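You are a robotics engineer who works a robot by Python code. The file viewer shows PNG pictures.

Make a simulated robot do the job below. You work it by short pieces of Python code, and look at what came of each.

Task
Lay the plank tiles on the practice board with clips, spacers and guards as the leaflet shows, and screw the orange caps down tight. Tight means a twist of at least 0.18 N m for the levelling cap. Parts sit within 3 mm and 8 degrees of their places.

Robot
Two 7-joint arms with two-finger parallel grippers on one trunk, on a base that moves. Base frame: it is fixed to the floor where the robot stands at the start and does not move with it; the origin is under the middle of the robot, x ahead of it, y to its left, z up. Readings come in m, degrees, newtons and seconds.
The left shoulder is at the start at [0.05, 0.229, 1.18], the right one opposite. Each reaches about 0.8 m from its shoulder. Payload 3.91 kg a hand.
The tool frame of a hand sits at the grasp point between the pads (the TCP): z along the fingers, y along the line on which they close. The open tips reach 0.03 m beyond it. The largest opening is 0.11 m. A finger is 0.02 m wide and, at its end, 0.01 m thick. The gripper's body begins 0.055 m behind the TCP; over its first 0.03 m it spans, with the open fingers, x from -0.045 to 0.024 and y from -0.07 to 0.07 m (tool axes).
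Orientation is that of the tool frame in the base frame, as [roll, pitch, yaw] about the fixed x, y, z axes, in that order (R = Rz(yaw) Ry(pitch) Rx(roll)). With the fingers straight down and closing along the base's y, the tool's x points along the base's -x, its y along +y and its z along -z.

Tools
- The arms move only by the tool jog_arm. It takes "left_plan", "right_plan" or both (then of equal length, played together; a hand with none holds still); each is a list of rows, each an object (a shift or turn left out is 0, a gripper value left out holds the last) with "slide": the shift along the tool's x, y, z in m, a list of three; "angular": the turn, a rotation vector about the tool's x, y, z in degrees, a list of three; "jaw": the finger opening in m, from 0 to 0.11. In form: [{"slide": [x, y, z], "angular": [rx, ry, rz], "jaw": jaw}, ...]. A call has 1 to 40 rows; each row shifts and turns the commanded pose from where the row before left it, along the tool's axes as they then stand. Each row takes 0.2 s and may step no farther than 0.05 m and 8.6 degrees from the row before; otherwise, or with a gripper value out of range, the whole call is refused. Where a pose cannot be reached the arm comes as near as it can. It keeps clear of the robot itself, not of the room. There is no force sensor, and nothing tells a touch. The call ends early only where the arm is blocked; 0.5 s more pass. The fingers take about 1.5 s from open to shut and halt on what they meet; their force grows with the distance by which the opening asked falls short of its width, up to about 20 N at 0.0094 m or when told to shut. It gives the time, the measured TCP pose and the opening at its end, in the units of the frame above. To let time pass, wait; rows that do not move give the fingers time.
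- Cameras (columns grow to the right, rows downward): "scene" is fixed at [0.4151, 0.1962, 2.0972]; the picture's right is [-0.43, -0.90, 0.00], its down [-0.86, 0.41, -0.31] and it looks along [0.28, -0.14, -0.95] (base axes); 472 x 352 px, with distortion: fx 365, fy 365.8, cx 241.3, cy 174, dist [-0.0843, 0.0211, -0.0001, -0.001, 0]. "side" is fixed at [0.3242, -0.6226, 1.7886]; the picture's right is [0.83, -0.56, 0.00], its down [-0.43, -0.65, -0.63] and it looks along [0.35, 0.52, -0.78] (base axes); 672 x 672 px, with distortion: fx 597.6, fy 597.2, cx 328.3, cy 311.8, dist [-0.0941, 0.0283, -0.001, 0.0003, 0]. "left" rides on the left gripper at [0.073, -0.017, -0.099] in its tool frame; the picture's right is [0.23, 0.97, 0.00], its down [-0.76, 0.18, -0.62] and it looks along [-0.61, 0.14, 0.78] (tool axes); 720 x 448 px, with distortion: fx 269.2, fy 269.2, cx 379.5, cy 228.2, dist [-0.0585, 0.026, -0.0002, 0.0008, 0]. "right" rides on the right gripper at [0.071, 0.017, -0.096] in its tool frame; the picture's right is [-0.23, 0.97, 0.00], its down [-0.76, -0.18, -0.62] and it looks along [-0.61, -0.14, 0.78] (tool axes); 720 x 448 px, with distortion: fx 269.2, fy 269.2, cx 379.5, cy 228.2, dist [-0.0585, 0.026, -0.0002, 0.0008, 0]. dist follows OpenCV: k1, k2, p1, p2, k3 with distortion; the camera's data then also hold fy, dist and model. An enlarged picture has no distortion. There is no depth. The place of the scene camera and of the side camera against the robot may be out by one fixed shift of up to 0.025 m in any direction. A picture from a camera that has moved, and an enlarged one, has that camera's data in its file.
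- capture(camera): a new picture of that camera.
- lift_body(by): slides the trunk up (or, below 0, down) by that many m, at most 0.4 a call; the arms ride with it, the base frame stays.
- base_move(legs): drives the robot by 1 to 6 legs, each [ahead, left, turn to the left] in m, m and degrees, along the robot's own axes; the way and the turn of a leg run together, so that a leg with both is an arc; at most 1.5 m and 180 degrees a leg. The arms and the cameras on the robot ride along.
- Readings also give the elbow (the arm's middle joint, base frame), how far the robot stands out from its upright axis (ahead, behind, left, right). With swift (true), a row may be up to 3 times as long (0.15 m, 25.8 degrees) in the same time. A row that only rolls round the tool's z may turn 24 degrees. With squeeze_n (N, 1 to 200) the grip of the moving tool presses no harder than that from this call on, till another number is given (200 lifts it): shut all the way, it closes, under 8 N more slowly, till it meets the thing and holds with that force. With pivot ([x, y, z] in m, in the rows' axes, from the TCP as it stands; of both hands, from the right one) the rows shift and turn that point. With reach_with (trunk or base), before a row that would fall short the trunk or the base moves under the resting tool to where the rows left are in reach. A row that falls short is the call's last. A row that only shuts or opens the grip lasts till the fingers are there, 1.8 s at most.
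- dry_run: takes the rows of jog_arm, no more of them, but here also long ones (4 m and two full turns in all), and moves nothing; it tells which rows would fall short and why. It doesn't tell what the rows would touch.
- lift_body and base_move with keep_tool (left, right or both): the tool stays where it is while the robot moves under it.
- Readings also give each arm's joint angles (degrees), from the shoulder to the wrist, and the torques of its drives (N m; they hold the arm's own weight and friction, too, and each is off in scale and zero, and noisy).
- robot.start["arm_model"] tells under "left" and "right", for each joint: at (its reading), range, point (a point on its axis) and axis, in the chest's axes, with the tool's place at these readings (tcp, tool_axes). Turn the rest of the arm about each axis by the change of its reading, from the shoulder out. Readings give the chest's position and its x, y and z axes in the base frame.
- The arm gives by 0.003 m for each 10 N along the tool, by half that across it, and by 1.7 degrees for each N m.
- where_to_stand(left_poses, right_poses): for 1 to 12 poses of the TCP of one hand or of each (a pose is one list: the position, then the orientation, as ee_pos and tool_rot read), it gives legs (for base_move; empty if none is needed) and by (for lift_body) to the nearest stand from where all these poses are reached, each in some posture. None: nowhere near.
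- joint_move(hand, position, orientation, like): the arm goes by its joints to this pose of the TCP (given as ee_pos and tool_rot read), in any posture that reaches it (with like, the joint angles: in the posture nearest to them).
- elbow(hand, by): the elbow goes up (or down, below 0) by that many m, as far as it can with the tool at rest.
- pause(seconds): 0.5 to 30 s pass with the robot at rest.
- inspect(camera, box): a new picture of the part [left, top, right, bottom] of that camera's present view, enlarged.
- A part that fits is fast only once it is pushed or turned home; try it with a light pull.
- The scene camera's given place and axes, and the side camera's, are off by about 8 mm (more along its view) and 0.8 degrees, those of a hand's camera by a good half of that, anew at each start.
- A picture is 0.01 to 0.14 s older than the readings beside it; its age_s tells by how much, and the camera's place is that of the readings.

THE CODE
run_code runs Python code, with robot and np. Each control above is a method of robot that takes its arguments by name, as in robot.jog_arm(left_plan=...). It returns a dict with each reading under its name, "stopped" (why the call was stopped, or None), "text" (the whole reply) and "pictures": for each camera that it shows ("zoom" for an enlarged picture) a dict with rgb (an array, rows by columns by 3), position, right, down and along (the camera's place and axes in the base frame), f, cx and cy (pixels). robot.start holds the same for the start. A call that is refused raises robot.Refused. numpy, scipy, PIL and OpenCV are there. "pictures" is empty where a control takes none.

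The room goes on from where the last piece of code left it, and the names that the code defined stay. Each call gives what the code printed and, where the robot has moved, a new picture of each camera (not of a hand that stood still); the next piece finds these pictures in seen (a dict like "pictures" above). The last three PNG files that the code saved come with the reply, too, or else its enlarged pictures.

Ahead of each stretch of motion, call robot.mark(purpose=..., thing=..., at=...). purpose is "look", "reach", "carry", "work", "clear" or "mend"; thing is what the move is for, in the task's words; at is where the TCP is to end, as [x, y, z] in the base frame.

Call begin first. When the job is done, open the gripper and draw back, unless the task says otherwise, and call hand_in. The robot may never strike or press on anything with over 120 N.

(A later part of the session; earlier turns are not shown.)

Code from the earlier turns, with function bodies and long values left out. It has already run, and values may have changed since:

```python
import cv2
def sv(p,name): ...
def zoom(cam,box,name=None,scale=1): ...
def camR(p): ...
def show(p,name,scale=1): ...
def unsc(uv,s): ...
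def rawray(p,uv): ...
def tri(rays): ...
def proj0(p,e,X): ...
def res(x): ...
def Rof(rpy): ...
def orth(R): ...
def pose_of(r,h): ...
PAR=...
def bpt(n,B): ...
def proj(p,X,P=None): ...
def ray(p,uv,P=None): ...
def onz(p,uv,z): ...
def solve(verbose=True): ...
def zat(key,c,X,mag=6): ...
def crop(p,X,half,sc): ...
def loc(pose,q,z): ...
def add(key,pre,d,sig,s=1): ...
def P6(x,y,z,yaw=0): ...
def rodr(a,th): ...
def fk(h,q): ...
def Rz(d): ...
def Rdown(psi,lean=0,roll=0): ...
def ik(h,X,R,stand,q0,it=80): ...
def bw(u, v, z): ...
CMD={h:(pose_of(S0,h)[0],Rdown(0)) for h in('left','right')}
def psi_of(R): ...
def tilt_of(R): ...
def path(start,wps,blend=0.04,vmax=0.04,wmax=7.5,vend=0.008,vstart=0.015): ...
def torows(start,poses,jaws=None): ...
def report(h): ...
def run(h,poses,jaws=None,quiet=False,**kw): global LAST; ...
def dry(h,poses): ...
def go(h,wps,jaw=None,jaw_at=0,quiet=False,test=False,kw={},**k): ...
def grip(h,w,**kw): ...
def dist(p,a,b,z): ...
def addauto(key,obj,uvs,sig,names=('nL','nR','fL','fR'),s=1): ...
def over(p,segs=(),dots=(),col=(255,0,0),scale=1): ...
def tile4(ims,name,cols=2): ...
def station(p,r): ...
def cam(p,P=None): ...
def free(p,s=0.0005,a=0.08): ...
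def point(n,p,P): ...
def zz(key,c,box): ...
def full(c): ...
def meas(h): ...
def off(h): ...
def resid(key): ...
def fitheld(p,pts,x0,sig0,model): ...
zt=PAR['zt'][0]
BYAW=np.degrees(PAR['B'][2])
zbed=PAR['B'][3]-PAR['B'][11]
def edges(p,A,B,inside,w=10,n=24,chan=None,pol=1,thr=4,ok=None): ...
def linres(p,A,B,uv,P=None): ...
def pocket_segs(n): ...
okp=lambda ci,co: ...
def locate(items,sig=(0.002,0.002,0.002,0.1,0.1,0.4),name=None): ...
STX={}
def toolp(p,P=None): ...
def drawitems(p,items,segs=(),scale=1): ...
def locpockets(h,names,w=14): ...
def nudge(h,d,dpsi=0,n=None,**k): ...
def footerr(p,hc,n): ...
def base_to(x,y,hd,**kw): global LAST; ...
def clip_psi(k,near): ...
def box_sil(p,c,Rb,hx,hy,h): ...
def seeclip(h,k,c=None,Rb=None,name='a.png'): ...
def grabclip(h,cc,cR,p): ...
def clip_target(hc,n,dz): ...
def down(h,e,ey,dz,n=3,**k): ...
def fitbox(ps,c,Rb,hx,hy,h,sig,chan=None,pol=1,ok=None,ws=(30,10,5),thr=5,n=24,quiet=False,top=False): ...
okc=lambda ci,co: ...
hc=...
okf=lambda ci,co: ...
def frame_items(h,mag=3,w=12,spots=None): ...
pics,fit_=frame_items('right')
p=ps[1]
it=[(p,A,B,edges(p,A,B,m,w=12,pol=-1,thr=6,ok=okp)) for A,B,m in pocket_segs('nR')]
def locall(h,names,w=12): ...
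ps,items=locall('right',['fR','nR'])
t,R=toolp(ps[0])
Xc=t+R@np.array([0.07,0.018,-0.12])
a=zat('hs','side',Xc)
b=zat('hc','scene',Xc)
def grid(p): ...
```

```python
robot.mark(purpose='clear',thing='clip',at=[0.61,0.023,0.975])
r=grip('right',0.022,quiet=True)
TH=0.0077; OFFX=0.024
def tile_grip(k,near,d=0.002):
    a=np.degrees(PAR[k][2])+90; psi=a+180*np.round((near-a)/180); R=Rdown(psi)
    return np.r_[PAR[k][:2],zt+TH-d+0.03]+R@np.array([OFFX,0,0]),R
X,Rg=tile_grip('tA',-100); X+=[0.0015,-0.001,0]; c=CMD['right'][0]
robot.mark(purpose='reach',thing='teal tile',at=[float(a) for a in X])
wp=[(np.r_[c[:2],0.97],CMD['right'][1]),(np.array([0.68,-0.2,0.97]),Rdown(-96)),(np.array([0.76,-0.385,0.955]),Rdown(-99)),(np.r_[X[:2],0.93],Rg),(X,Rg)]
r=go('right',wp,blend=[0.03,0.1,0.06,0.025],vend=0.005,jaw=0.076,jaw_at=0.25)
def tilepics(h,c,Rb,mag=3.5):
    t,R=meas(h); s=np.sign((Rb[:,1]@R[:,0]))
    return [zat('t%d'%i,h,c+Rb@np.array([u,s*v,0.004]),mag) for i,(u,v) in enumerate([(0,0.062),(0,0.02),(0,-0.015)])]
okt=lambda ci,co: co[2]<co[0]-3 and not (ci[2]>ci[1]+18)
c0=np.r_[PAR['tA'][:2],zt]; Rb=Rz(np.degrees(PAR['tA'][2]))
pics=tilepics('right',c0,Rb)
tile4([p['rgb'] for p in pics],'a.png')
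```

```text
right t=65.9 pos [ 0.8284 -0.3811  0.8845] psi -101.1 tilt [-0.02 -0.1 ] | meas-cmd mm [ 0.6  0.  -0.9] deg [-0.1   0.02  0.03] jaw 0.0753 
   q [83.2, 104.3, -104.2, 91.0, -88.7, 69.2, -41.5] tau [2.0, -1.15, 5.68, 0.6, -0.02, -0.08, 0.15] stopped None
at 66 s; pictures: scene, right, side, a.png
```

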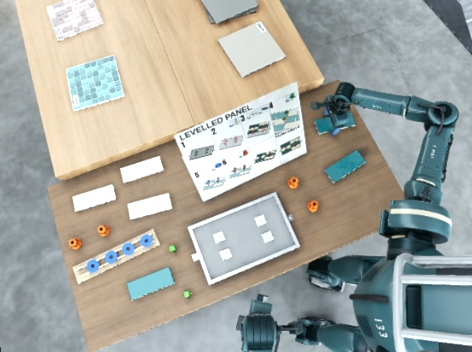

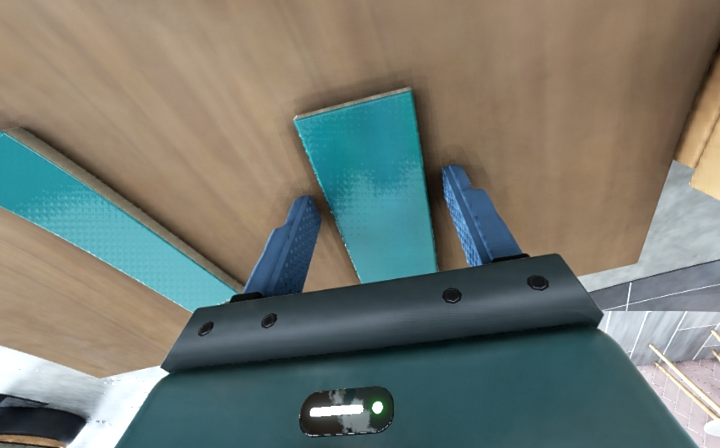

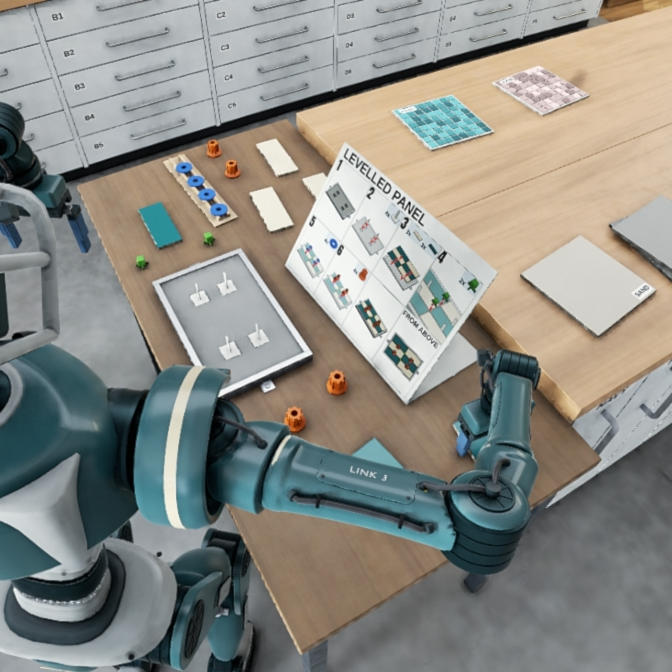

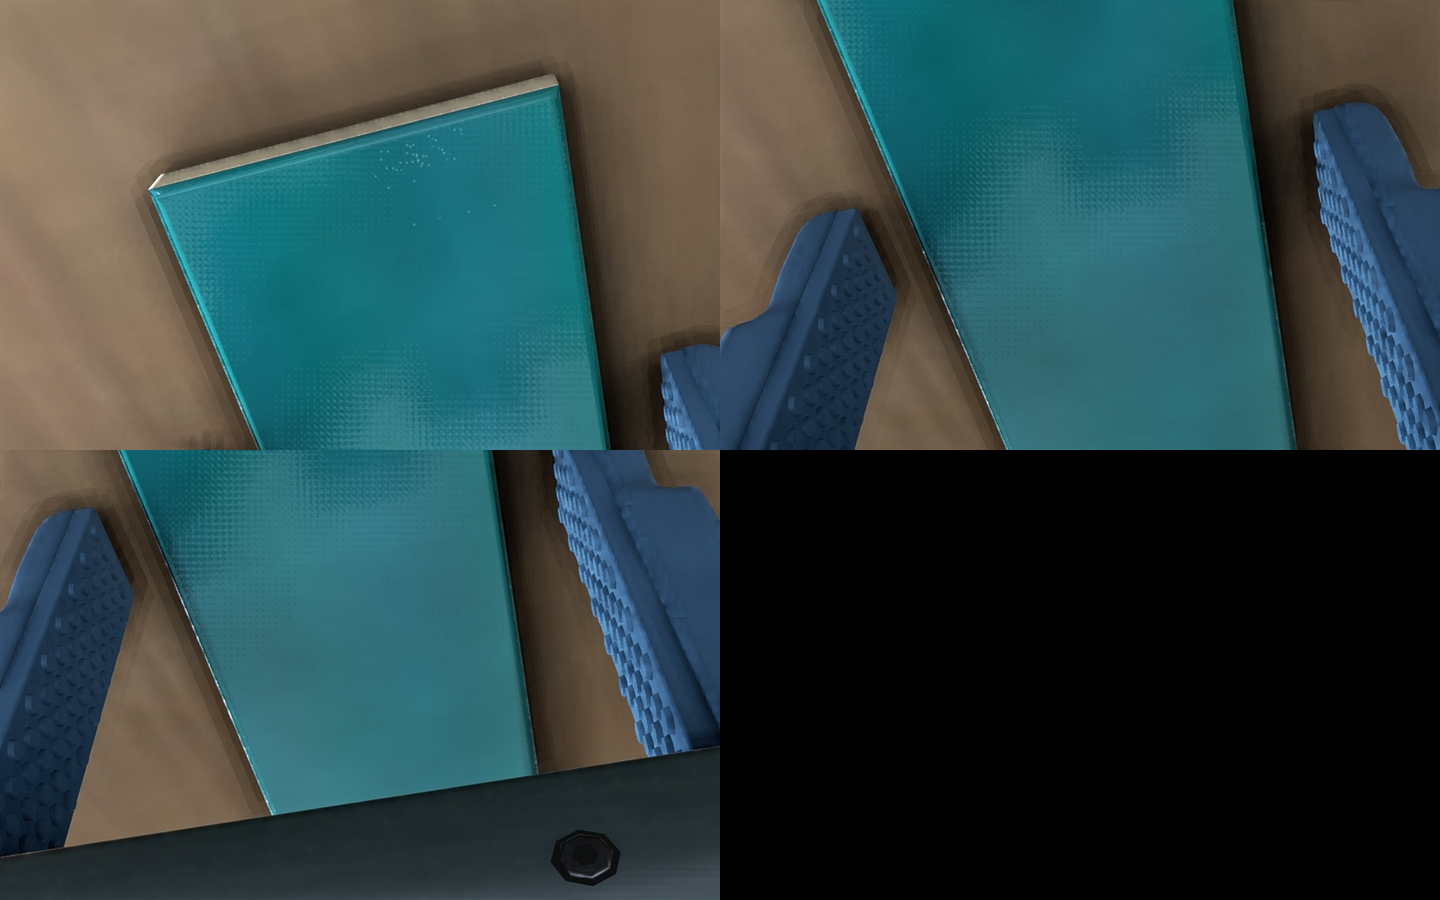

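```python
TEAL=(-1,0.5,0.5)
okt=lambda ci,co: (ci[1]-ci[0]>25) and (ci[2]<ci[1]+22) and co[1]-co[0]<15
for hw in (0.0286,0.0288,0.029):
    c,Rb2,it=fitbox(pics,c0,Rb,hw,0.075,0.007,(0.003,0.003,0.002,0.05,0.05,2),chan=TEAL,ok=okt,thr=3,n=60,top=True)
    t,R=toolp(pics[0]); print(hw,c,'in tool',(R.T@(c-t)*1e3).round(2))
tile4([drawitems(p,it) for p in pics[:2]],'a.png')
```

```text
fitbox n [60, 18, 15, 32, 41, 28, 40] med 0.12 d mm [ 2.02 -0.18  1.25] deg [0.   0.   0.01]
0.0286 [ 0.8237 -0.4038  0.8509] in tool [-22.53  -0.48  33.58]
fitbox n [60, 18, 15, 33, 41, 26, 41] med 0.12 d mm [ 1.84 -0.34  0.34] deg [0.   0.   0.01]
0.0288 [ 0.8235 -0.404   0.85  ] in tool [-22.71  -0.62  34.49]
fitbox n [60, 19, 15, 35, 41, 27, 40] med 0.12 d mm [ 1.67 -0.5  -0.56] deg [ 0.   -0.    0.01]
0.029 [ 0.8233 -0.4041  0.8491] in tool [-22.9   -0.76  35.4 ]
at 66 s; pictures: a.png
```

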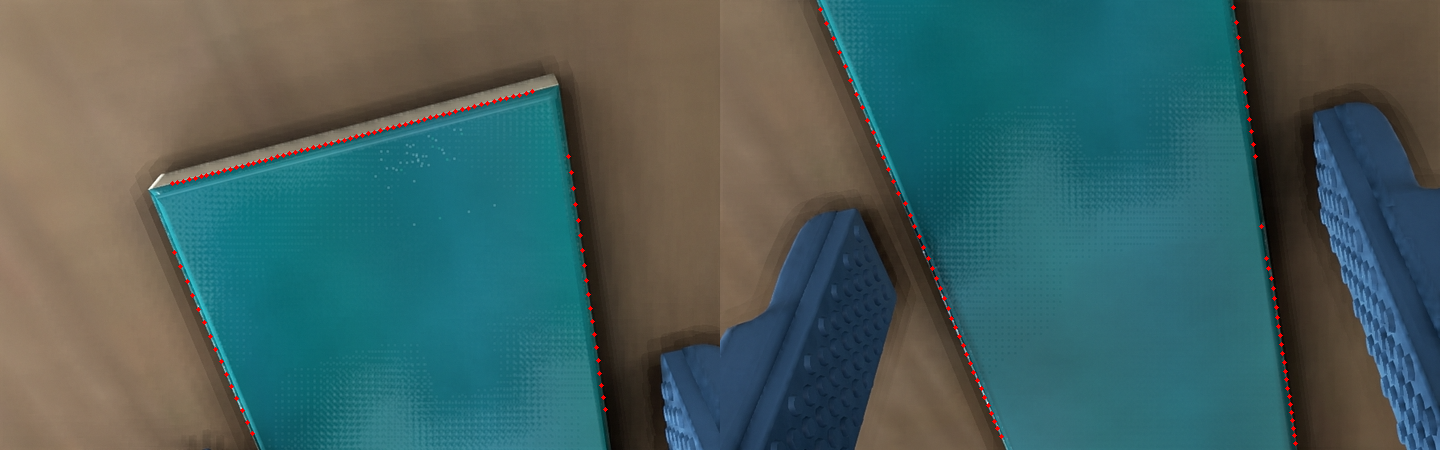

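```python
HW,HL=0.0289,0.075
def seetile(h,c0,Rb,white=False,sig=(0.003,0.003,0.002,0.05,0.05,2),name='a.png',ws=(30,10,5)):
    pics=tilepics(h,c0,Rb)
    if white: c,Rb2,it=fitbox(pics,c0,Rb,HW,HL,0.007,sig,chan=None,ok=okw,thr=3,n=60,top=True,ws=ws)
    else: c,Rb2,it=fitbox(pics,c0,Rb,HW,HL,0.007,sig,chan=TEAL,ok=okt,thr=3,n=60,top=True,ws=ws)
    t,R=toolp(pics[0]); ht=(R.T@(c-t),R.T@Rb2)
    print('tile in tool mm',(ht[0]*1e3).round(2),'yaw err %.2f'%((np.degrees(np.arctan2(Rb2[1,1],Rb2[0,1]))-psi_of(R)+90)%180-90),'tilt',tilt_of(Rb2).round(2),'world',c)
    if name: tile4([drawitems(p,it) for p in pics[:2]],name)
    return c,Rb2,ht
d=R@np.array([0,-0.0007,0.0018]); T=CMD['right']
r=run('right',[(T[0]+d,T[1])]*2,[None,0.0])
c,Rb2,ht=seetile('right',c,Rb2)
```

```text
right t=67.1 pos [ 0.8265 -0.3827  0.8833] psi -101.1 tilt [ 0.08 -0.12] | meas-cmd mm [-0.6 -1.7 -0.3] deg [-0.12 -0.08  0.03] jaw 0.0575 
   q [83.0, 104.4, -104.3, 91.1, -88.7, 68.9, -41.6] tau [2.3, -0.54, 5.71, 0.55, -0.07, -0.09, 0.13] stopped None
fitbox n [60, 19, 14, 39, 38, 29, 39] med 0.18 d mm [-0.81 -0.04  0.86] deg [ 0.   -0.   -0.02]
tile in tool mm [-22.16  -0.25  33.91] yaw err -0.06 tilt [-0. -0.] world [ 0.8225 -0.4042  0.85  ]
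at 67 s; pictures: scene, right, side, a.png
```

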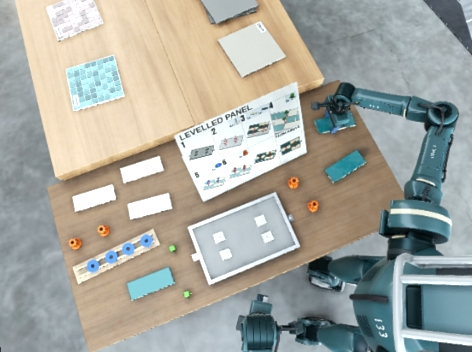

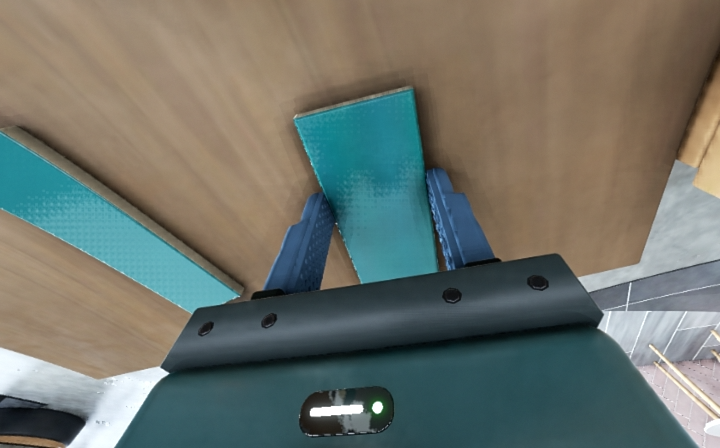

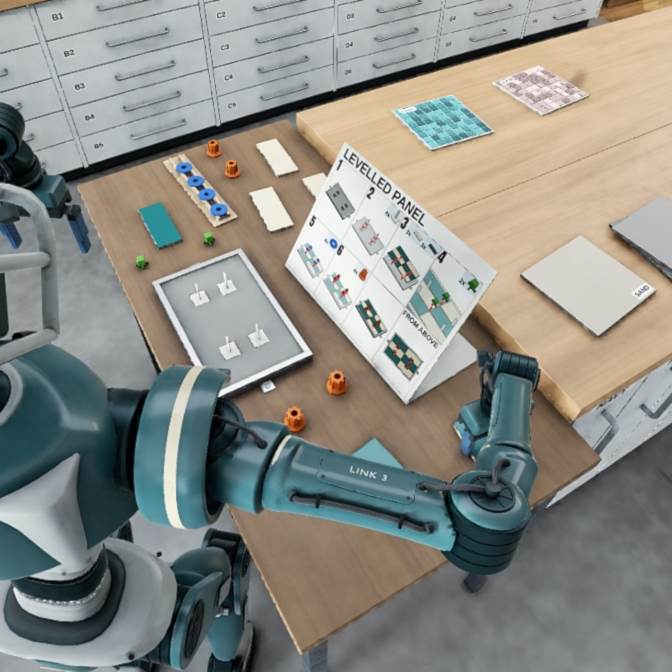

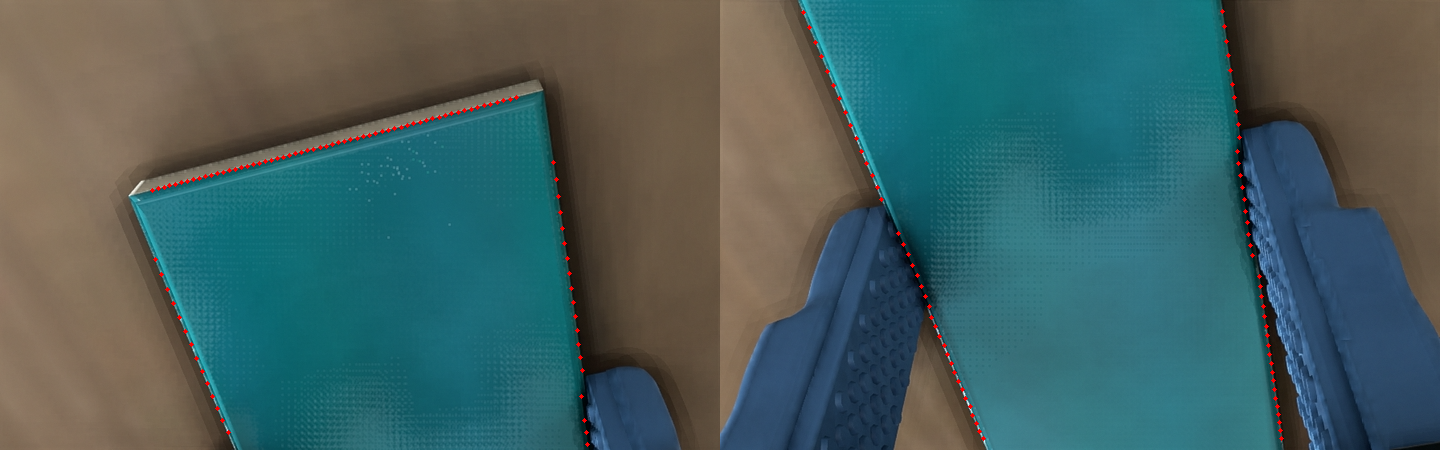

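```python
def heldtile(h,ht,white=False,name='a.png',ws=(14,6)):
    t,R=meas(h); return seetile(h,t+R@ht[0],R@ht[1],white,sig=(0.001,0.002,0.002,3,1,0.5),name=name,ws=ws)
robot.mark(purpose='carry',thing='teal tile',at=[float(a) for a in bw(0.0606,0.1,0.905)])
c=CMD['right'][0]
r=go('right',[(c+[0,0,0.015],CMD['right'][1])],vstart=0.005,vmax=0.012)
c,Rb2,ht1=heldtile('right',ht)
```

```text
right t=68.0 pos [ 0.8274 -0.3829  0.8988] psi -101.1 tilt [ 0.1  -0.02] | meas-cmd mm [ 0.3 -1.9  0.2] deg [-0.02 -0.1   0.03] jaw 0.0575 
   q [83.3, 105.3, -101.9, 91.9, -88.8, 71.5, -41.6] tau [2.87, -0.91, 6.37, 0.32, -0.04, 0.07, 0.14] stopped None
fitbox n [60, 21, 15, 37, 39, 32, 38] med 0.15 d mm [0.02 0.04 0.01] deg [ 0.13 -0.02 -0.01]
tile in tool mm [-22.12  -0.24  33.9 ] yaw err -0.07 tilt [-0.04 -0.19] world [ 0.8228 -0.4043  0.8646]
at 68 s; pictures: scene, right, side, a.png
```

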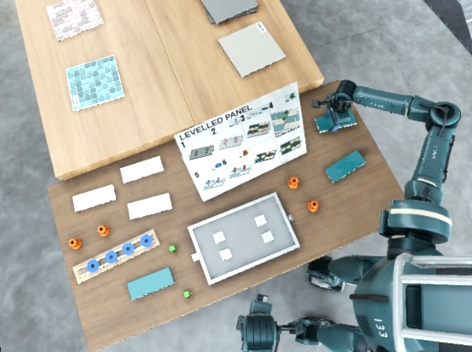

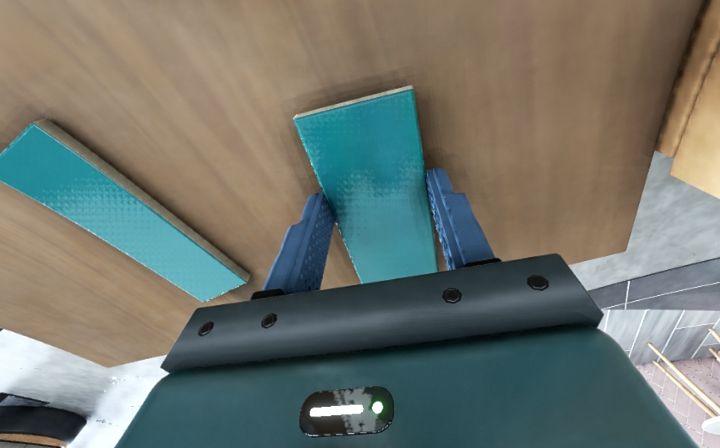

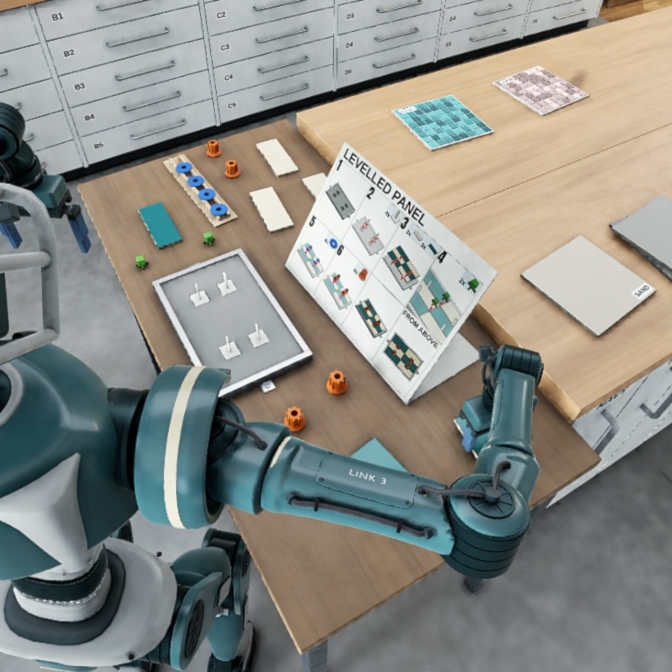

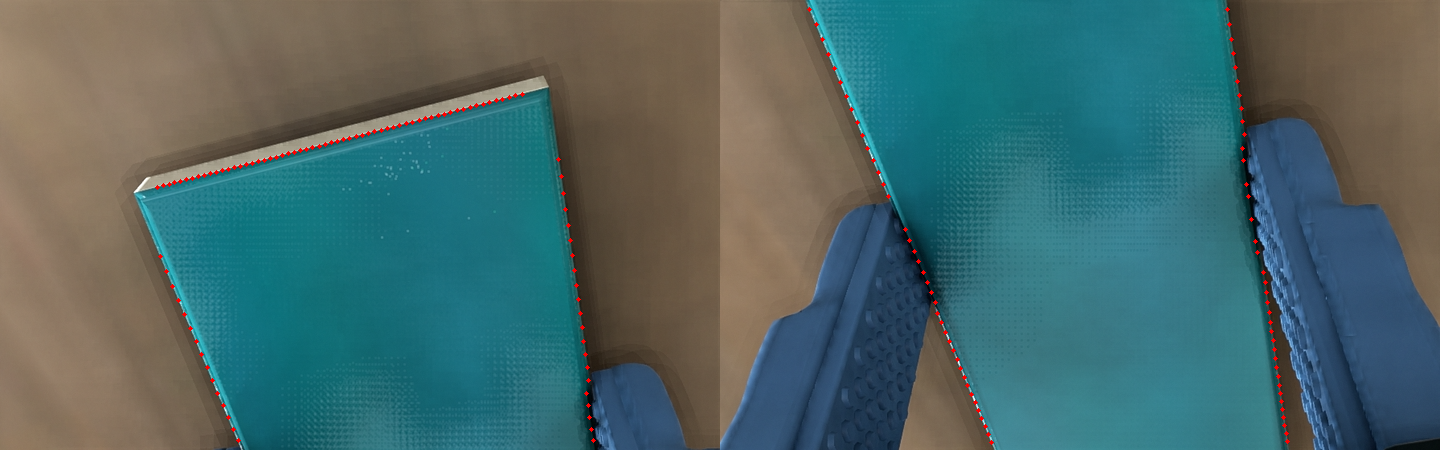

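```python
RB=Rz(BYAW)
def tile_target(ht,u,v,dz,near):
    a=BYAW+90; psi=a+180*np.round((near-a)/180); R=Rdown(psi)
    ye=(np.degrees(np.arctan2((R@ht[1])[1,1],(R@ht[1])[0,1]))-a+90)%180-90; R=Rdown(psi-ye)
    return bw(u,v,zbed+dz)-R@ht[0],R
def tileerr(h,ht,u,v):
    p=full(h); t,R=toolp(p); c=t+R@ht[0]; Rt=R@ht[1]
    e=bw(u,v,zbed)-c; ey=-((np.degrees(np.arctan2(Rt[1,1],Rt[0,1]))-BYAW-90+90)%180-90)
    nz=RB.T@Rt[:,2]; print('tile to go (board axes) mm',(RB.T@e*1e3).round(2),'yaw %.2f'%ey,'tilt',np.degrees(nz[:2]).round(2)); return e,ey
U,V=0.0606,0.0764
tg,Rt=tile_target(ht1,U+0.004,V,0.010,-90); tg+=[0.001,0.001,0]; c=CMD['right'][0]
wp=[(np.r_[c[:2],0.95],CMD['right'][1]),(np.array([0.725,-0.37,0.965]),Rdown(-99)),(np.array([0.67,-0.1,0.97]),Rdown(-96)),(np.r_[tg[:2]+[0.002,0],0.97],Rt),(tg,Rt)]
go('right',wp,test=True,blend=[0.03,0.05,0.1,0.025],vmax=0.035)
r=go('right',wp,blend=[0.03,0.05,0.1,0.025],vend=0.005,vmax=0.035)
ps,items=locall('right',['nL'],w=16)
c,Rb2,ht2=heldtile('right',ht1)
e,ey=tileerr('right',ht2,U,V)
```

```text
24 rows
every row is in reach
right t=73.3 pos [0.6542 0.1957 0.9078] psi -93.5 tilt [ 0.2  -0.01] | meas-cmd mm [-2.1 -0.9 -1.2] deg [-0.01 -0.2   0.09] jaw 0.0575 
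   q [82.6, 14.9, -91.9, 52.6, -93.6, 82.6, 2.7] tau [16.95, -2.43, 4.99, 1.35, -0.14, -0.05, 0.17] stopped None
locate: n 79 med|r| 0.07 d mm [-0.57 -1.03  0.84] deg [ 0.06 -0.08  0.01] sd [0.08 0.32 0.19]
locate: n 79 med|r| 0.06 d mm [-0.57 -1.07  0.83] deg [ 0.07 -0.08 -0.  ] sd [0.08 0.33 0.19]
fitbox n [60, 19, 14, 40, 28, 31, 29] med 0.12 d mm [-0.66 -1.02  0.34] deg [ 0.24  0.07 -0.03]
tile in tool mm [-22.12  -0.37  34.36] yaw err -0.09 tilt [-0.06 -0.44] world [0.6512 0.173  0.8741]
tile to go (board axes) mm [-1.59  0.64 -8.97] yaw -0.03 tilt [-0.03 -0.44]
at 73 s; pictures: scene, right, side, a.png
```

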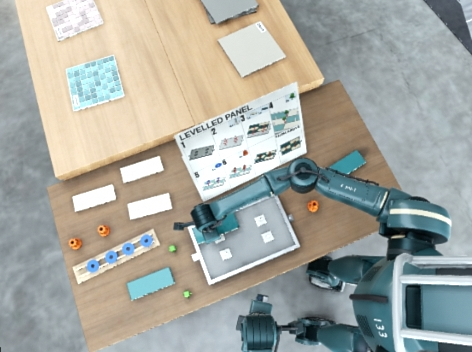

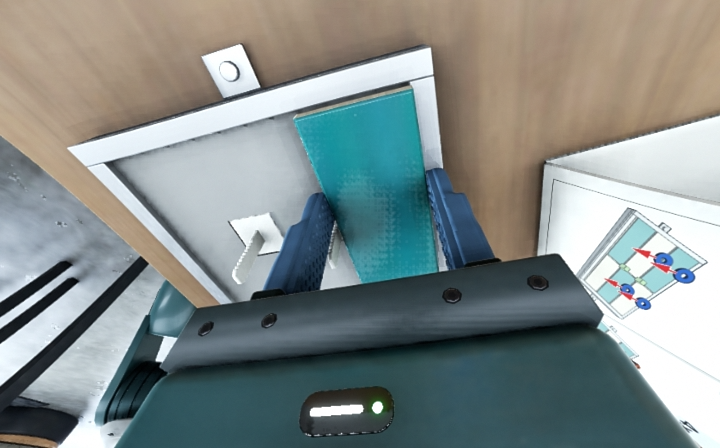

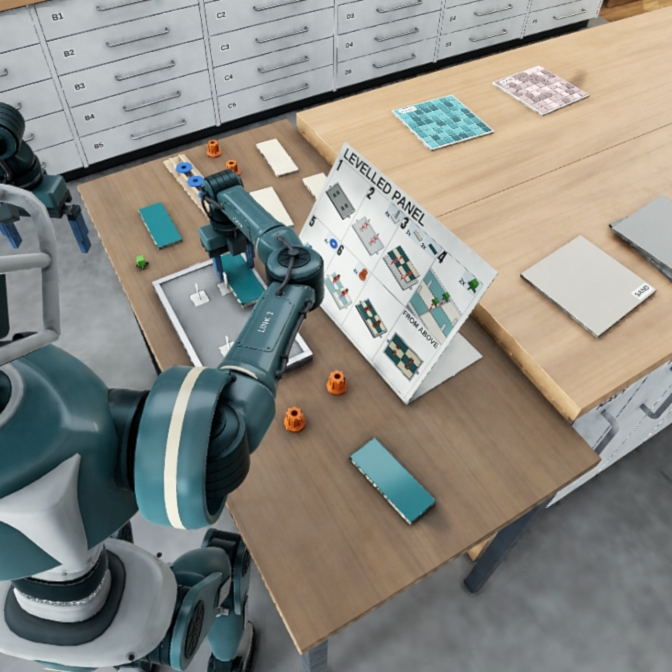

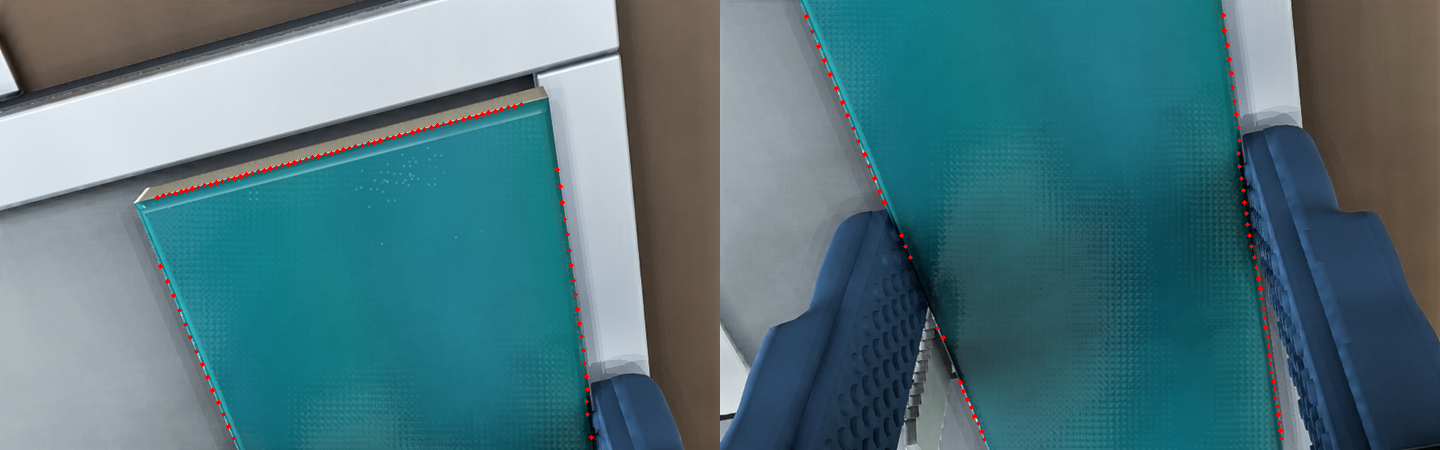

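```python
def end_items(h,sgnv,us=(-0.085,-0.01),w=10):
    """inner top edge of the end rail, seen from outside against the bed"""
    B=PAR['B']; a=bw(us[0],sgnv*B[7],B[3]-0.0004); b=bw(us[1],sgnv*B[7],B[3]-0.0004)
    p=zat('te',h,(a+b)/2,3.5)
    return [(p,a,b,edges(p,a,b,bw(0,sgnv*0.2,B[3]),w=w,n=30,pol=1,thr=3,ok=lambda ci,co: ci.mean()>co.mean()+12 and abs(co[2]-co[0])<30))]
def locall(h,names,w=12,end=None,us=(-0.085,-0.01)):
    ps=[zat('t%d'%i,h,np.mean([s[0] for s in pocket_segs(n)],0)) for i,n in enumerate(names)]
    pics,fit_=frame_items(h,w=w)
    if end: fit_=fit_+end_items(h,end,us,w)
    for ww in (w,5):
        items=[(p,A,B,edges(p,A,B,m,w=ww,pol=-1,thr=6,ok=okp)) for p,n in zip(ps,names) for A,B,m in pocket_segs(n)]
        if ww==5 or not names: 
            locate(items+fit_); break
        import io,contextlib
        with contextlib.redirect_stdout(io.StringIO()): locate(items+fit_)
    print('  edge res',[(len(uv),float(np.median(linres(p,A,B,uv)).round(1))) for p,A,B,uv in items+fit_ if len(uv)])
    return ps,items+fit_
ei=end_items('right',1); print(len(ei[0][3]),np.median(linres(*ei[0])))
ps,items=locall('right',['nL'],end=1); e,ey=tileerr('right',ht2,U,V)
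r=down('right',e[:2]*0.85,ey,-0.0033)
ps,items=locall('right',['nL'],end=1)
c,Rb2,ht2=heldtile('right',ht2,name=None)
e,ey=tileerr('right',ht2,U,V)
tile4([zat('t','right',bw(0.075,0.145,zbed+0.005))['rgb'],zat('t','right',bw(0.032,0.07,zbed+0.005))['rgb']],'a.png')
```

```text
30 0.5059131770393317
locate: n 110 med|r| 0.09 d mm [-0.57 -0.92  0.94] deg [ 0.01 -0.1   0.02] sd [0.07 0.14 0.15]
  edge res [(15, 0.1), (17, 0.0), (16, -0.1), (16, -0.2), (16, 0.0), (30, 0.1)]
tile to go (board axes) mm [-1.61  0.52 -9.09] yaw -0.05 tilt [-0.06 -0.39]
right t=74.1 pos [0.6523 0.196  0.9045] psi -93.5 tilt [ 0.2  -0.01] | meas-cmd mm [-2.6 -1.1 -1.2] deg [-0.01 -0.2   0.14] jaw 0.0575 
   q [82.4, 14.7, -92.0, 52.3, -93.6, 82.4, 2.6] tau [17.14, -3.15, 4.94, 1.14, -0.1, -0.02, 0.1] stopped None
locate: n 108 med|r| 0.07 d mm [-0.57 -0.74  0.42] deg [ 0.02 -0.08 -0.09] sd [0.07 0.13 0.14]
  edge res [(14, 0.0), (17, 0.0), (15, -0.1), (16, -0.1), (16, -0.0), (30, 0.0)]
fitbox n [60, 18, 14, 35, 29, 30, 29] med 0.10 d mm [-0.54 -0.73  0.44] deg [ 0.01 -0.02 -0.09]
tile in tool mm [-22.12  -0.35  34.34] yaw err -0.09 tilt [ 0.01 -0.35] world [0.6508 0.1732 0.8714]
tile to go (board axes) mm [-1.23  0.44 -6.24] yaw -0.03 tilt [ 0.03 -0.35]
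at 74 s; pictures: scene, side, a.png
```

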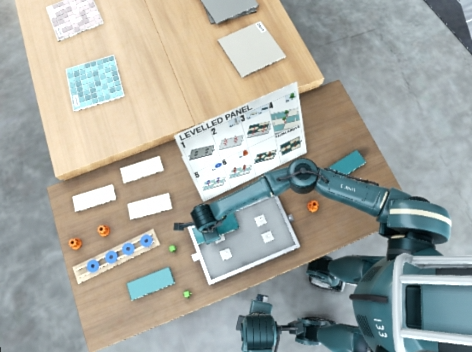

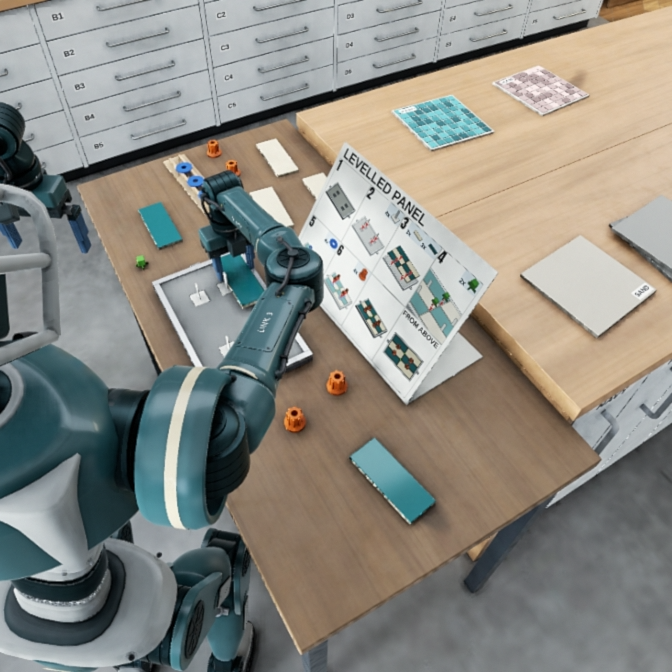

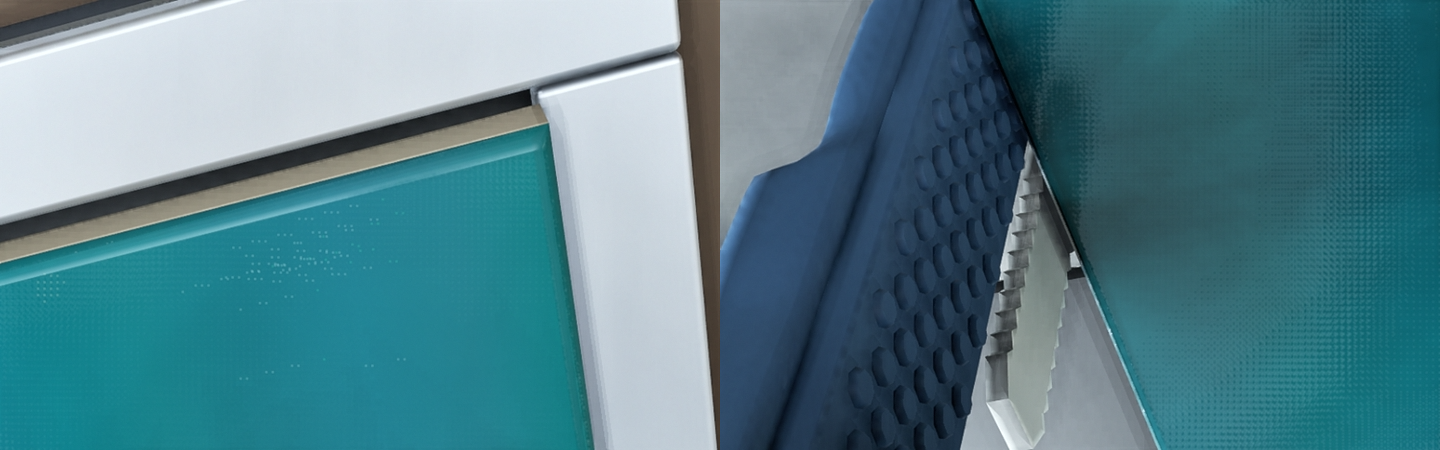

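```python
def tcheck(h,ht,u,v,names,end,us,white=False,corner=None):
    ps,items=locall(h,names,end=end,us=us)
    c,Rb2,ht=heldtile(h,ht,white,name=None)
    e,ey=tileerr(h,ht,u,v)
    if corner is not None: tile4([zat('t',h,bw(*q,zbed+0.005))['rgb'] for q in corner],'a.png')
    return ht,e,ey
r=down('right',RB[:2,:2]@[-0.0012,0.0001],0,-0.002)
ht2,e,ey=tcheck('right',ht2,U,V,['nL'],1,(-0.085,-0.01),corner=[(0.075,0.145),(0.032,0.07)])
```

```text
right t=75.0 pos [0.6514 0.1958 0.9039] psi -93.5 tilt [ 0.2  -0.01] | meas-cmd mm [-2.3 -1.5  0.2] deg [-0.01 -0.2   0.14] jaw 0.0575 
   q [82.2, 14.6, -92.1, 52.2, -93.7, 82.3, 2.7] tau [16.96, -3.27, 4.87, 0.66, -0.07, 0.0, 0.09] stopped None
locate: n 108 med|r| 0.08 d mm [-0.3  -0.37  0.15] deg [ 0.02 -0.06  0.02] sd [0.06 0.13 0.14]
  edge res [(13, 0.1), (18, 0.0), (15, 0.0), (16, -0.1), (16, -0.0), (30, 0.1)]
fitbox n [60, 19, 14, 28, 27, 23, 29] med 0.12 d mm [-0.29 -0.32  0.  ] deg [ 0.17  0.08 -0.03]
tile in tool mm [-22.09  -0.4   34.48] yaw err -0.14 tilt [ 0.15 -0.48] world [0.6497 0.1738 0.8694]
tile to go (board axes) mm [-0.01 -0.02 -4.25] yaw -0.01 tilt [ 0.18 -0.47]
at 75 s; pictures: scene, side, a.png
```

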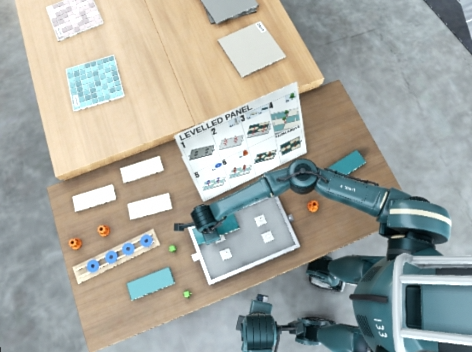

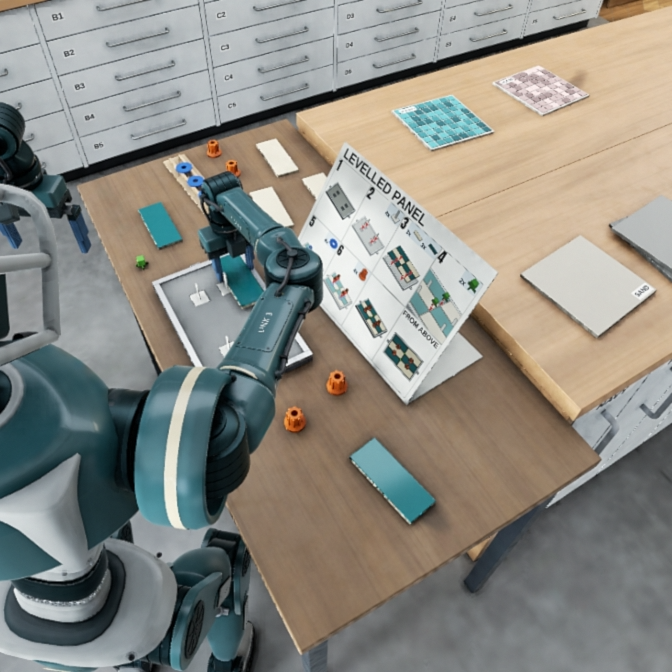

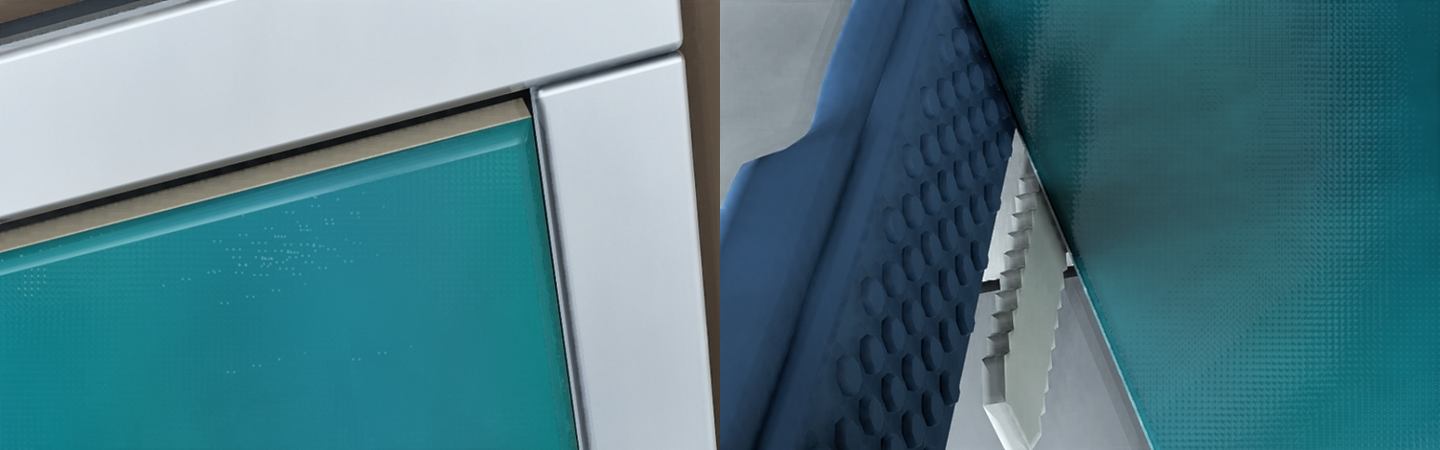

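```python
def seat(h,dz,push):
    t,R=CMD[h]; pw=RB@np.r_[push,0]
    return run(h,[(t+[0,0,dz*0.35],R),(t+[0,0,dz*0.7],R),(t+pw*0.5+[0,0,dz*0.9],R),(t+pw+[0,0,dz],R)])
r=seat('right',-0.0042,[0.0009,0.0009])
ht2,e,ey=tcheck('right',ht2,U,V,['nL'],1,(-0.085,-0.01),corner=[(0.075,0.145),(0.032,0.07)])
```

```text
right t=76.1 pos [0.6523 0.198  0.9005] psi -93.6 tilt [ 0.3  -0.02] | meas-cmd mm [-2.4 -0.1  1. ] deg [-0.02 -0.3   0.04] jaw 0.0575 
   q [81.9, 14.2, -92.2, 51.5, -93.9, 81.9, 2.4] tau [15.29, -1.87, 4.03, 0.54, -0.37, -0.55, 0.13] stopped None
locate: n 107 med|r| 0.11 d mm [-0.54 -0.95  0.63] deg [-0.   -0.17  0.05] sd [0.07 0.13 0.15]
  edge res [(12, 0.2), (18, 0.0), (15, -0.2), (16, -0.2), (16, -0.0), (30, 0.1)]
fitbox n [60, 11, 14, 35, 27, 25, 30] med 0.14 d mm [-0.45 -0.98  0.5 ] deg [-0.04 -0.12  0.08]
tile in tool mm [-22.12  -0.43  34.61] yaw err -0.12 tilt [-0.02 -0.44] world [0.6499 0.1742 0.8668]
tile to go (board axes) mm [-0.23 -0.47 -1.65] yaw -0.00 tilt [ 0.01 -0.44]
at 76 s; pictures: scene, side, a.png
```

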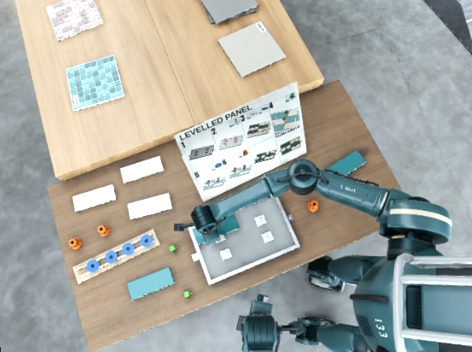

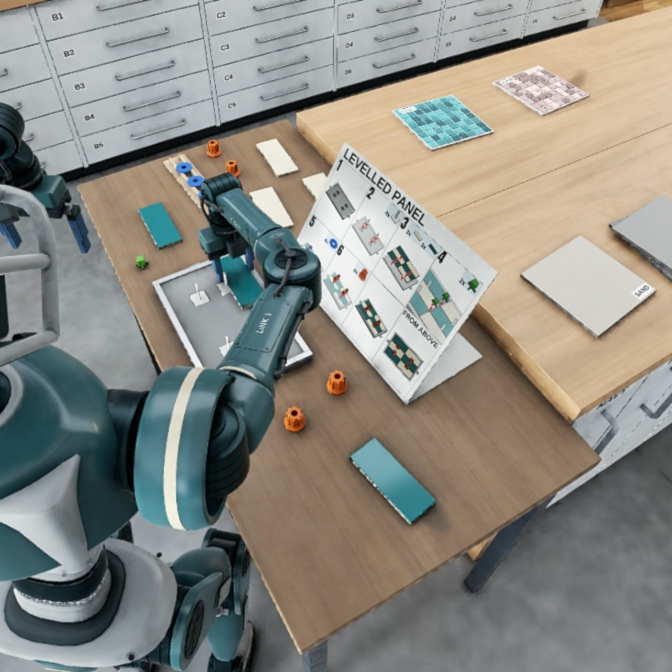

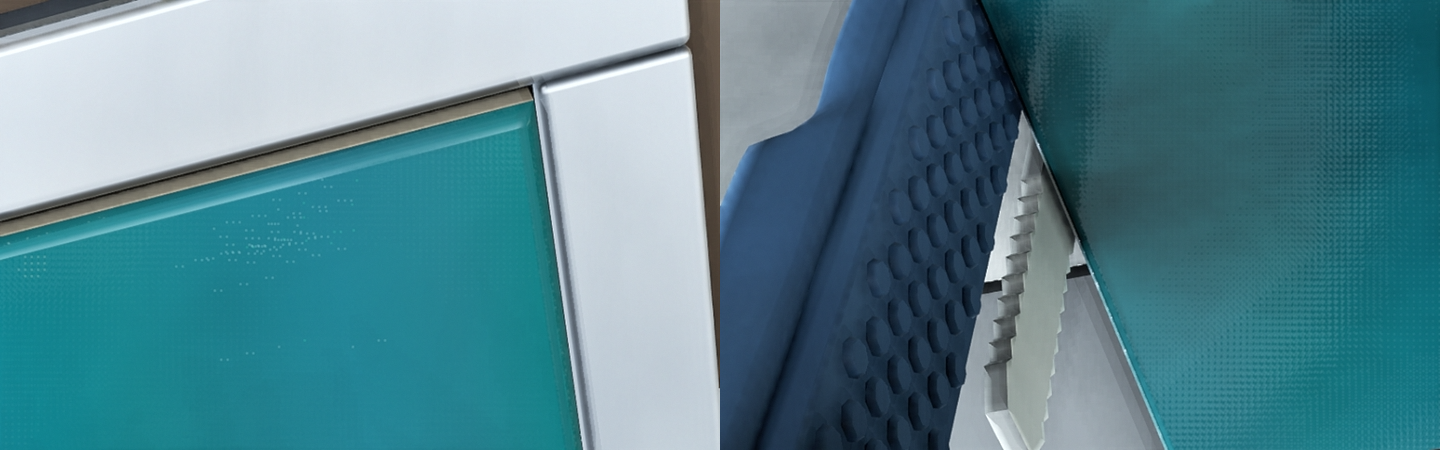

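```python
robot.mark(purpose='clear',thing='teal tile',at=[float(a) for a in CMD['right'][0]+[0,0,0.07]])
r=grip('right',0.072)
ps,items=locall('right',['nL'],end=1)
c,Rb2,htx=seetile('right',bw(U,V,zbed),RB,sig=(0.002,0.002,0.002,2,2,1),name=None,ws=(14,6))
e,ey=tileerr('right',htx,U,V)
tile4([zat('t','right',bw(*q,zbed+0.005))['rgb'] for q in [(0.075,0.145),(0.032,0.07)]],'a.png')
show(zat('t','side',bw(0.05,0.04,zbed)),'b.png')
```

```text
right t=76.7 pos [0.6509 0.1971 0.9012] psi -93.7 tilt [-0.09  0.11] | meas-cmd mm [-3.8 -1.   1.7] deg [ 0.11  0.09 -0.06] jaw 0.0714 
   q [81.9, 14.4, -92.0, 51.8, -93.7, 81.8, 2.5] tau [14.56, -2.13, 3.86, -0.04, -0.36, -0.16, 0.01] stopped None
locate: n 101 med|r| 0.10 d mm [-0.1  -0.6   0.08] deg [ 0.11 -0.2  -0.05] sd [0.07 0.11 0.14]
  edge res [(2, 0.2), (19, 0.0), (14, -0.0), (4, -0.1), (16, -0.1), (16, -0.0), (30, 0.1)]
fitbox n [60, 16, 15, 28, 34, 26, 36] med 0.18 d mm [0.01 0.37 0.37] deg [ 0.58  0.33 -0.1 ]
tile in tool mm [-22.35   0.27  35.79] yaw err -0.11 tilt [ 0.33 -0.58] world [0.6497 0.1741 0.8655]
tile to go (board axes) mm [ 0.01 -0.37 -0.37] yaw 0.10 tilt [ 0.36 -0.56]
at 77 s; pictures: scene, right, side, a.png, b.png
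```

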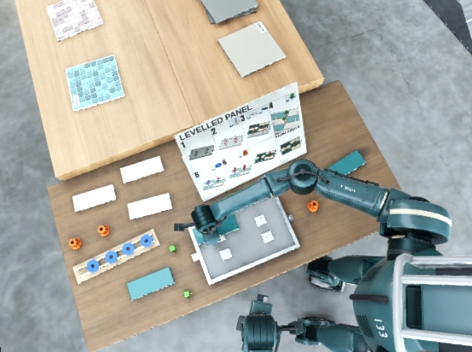

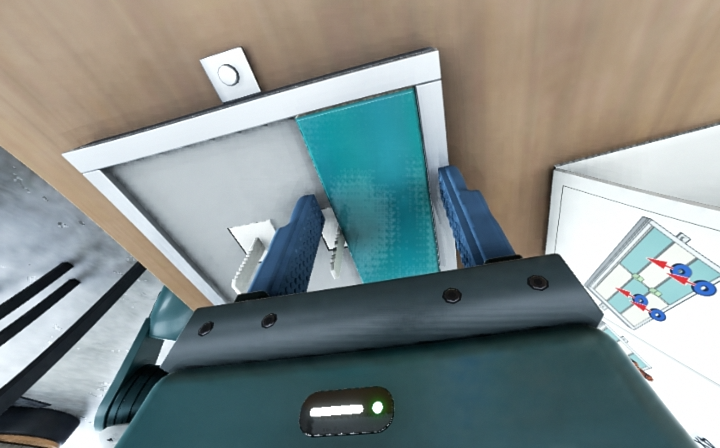

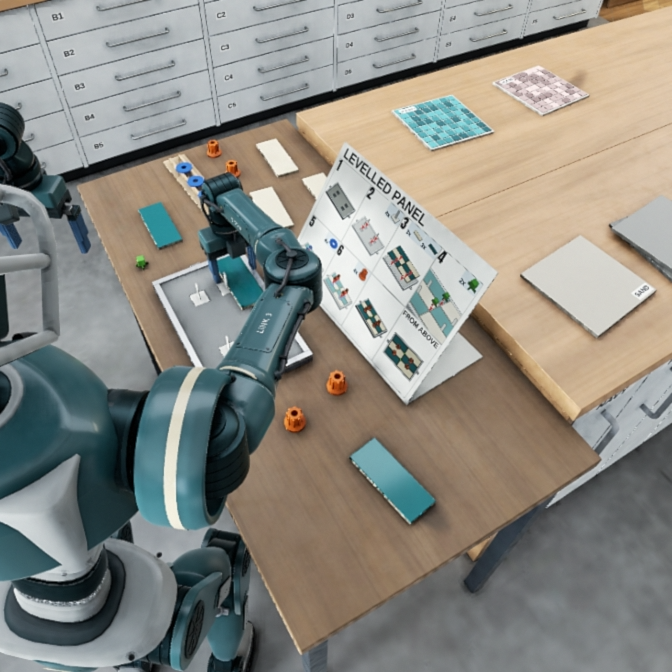

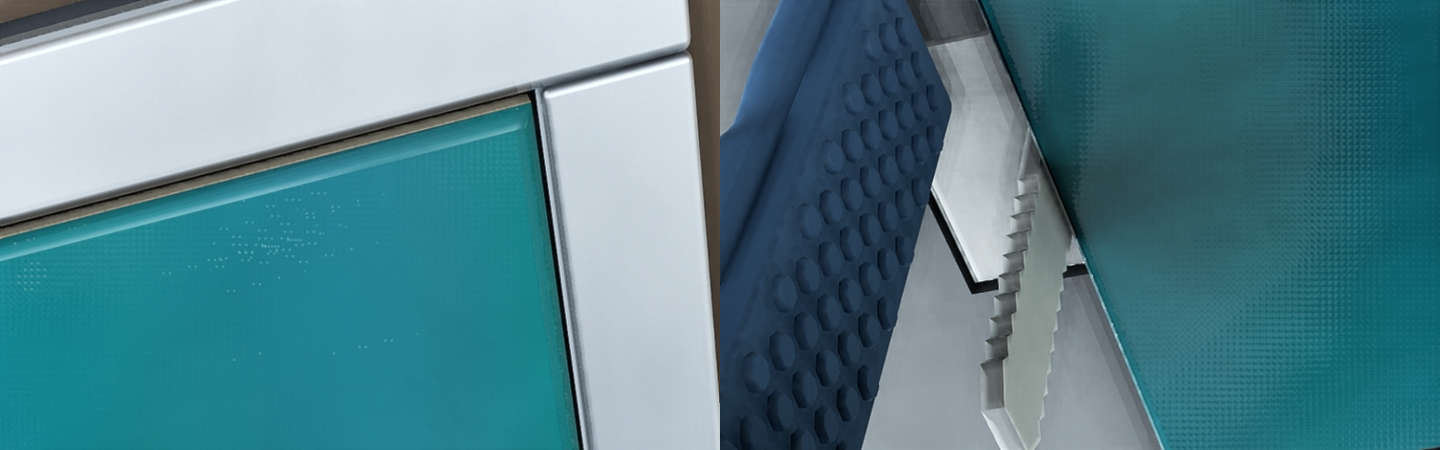

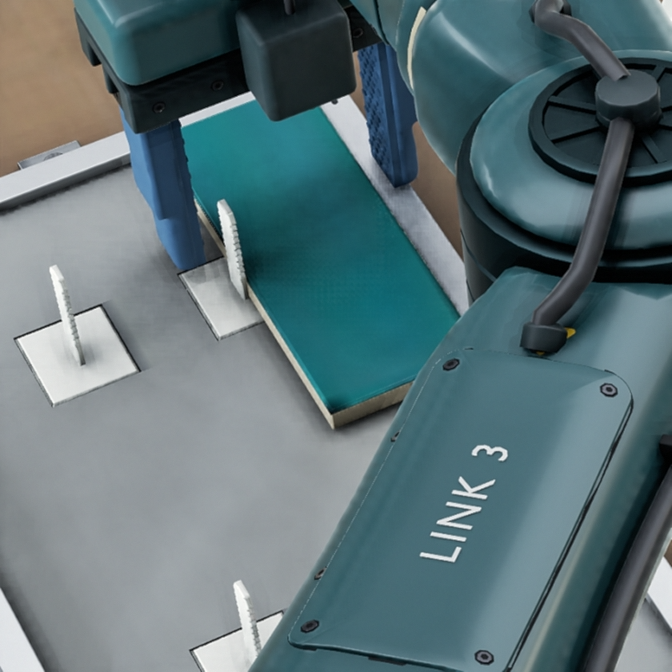

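```python
X,Rg=tile_grip('tB',-85,d=0.002); X+=[0.0015,0,0]; c=CMD['right'][0]
robot.mark(purpose='reach',thing='teal tile',at=[float(a) for a in X])
wp=[(np.r_[c[:2],0.975],CMD['right'][1]),(np.array([0.665,-0.1,0.97]),Rdown(-90)),(np.r_[X[:2],0.945],Rg),(X,Rg)]
go('right',wp,test=True,blend=[0.025,0.1,0.03])
r=go('right',wp,blend=[0.025,0.1,0.03],vend=0.005,jaw=0.076,jaw_at=0.3)
c,Rb2,ht=seetile('right',np.r_[PAR['tB'][:2],zt],Rz(np.degrees(PAR['tB'][2])))
show(zat('t','side',bw(0.04,0.07,zbed)),'b.png')
```

```text
19 rows
every row is in reach
right t=81.1 pos [ 0.6513 -0.3259  0.8855] psi -84.0 tilt [-0.22  0.18] | meas-cmd mm [-1.3 -2.1  0.1] deg [0.18 0.22 0.04] jaw 0.0756 
   q [80.1, 117.5, -108.1, 132.4, -105.1, 67.1, -27.8] tau [-0.29, -1.17, 4.61, 2.21, -0.07, 0.04, 0.16] stopped None
fitbox n [60, 21, 14, 40, 40, 32, 41] med 0.13 d mm [ 0.67 -1.11  0.15] deg [-0.   -0.   -0.02]
tile in tool mm [-22.73  -0.01  35.63] yaw err -0.12 tilt [-0.  0.] world [ 0.6543 -0.3488  0.8498]
at 81 s; pictures: scene, right, side, a.png, b.png
```

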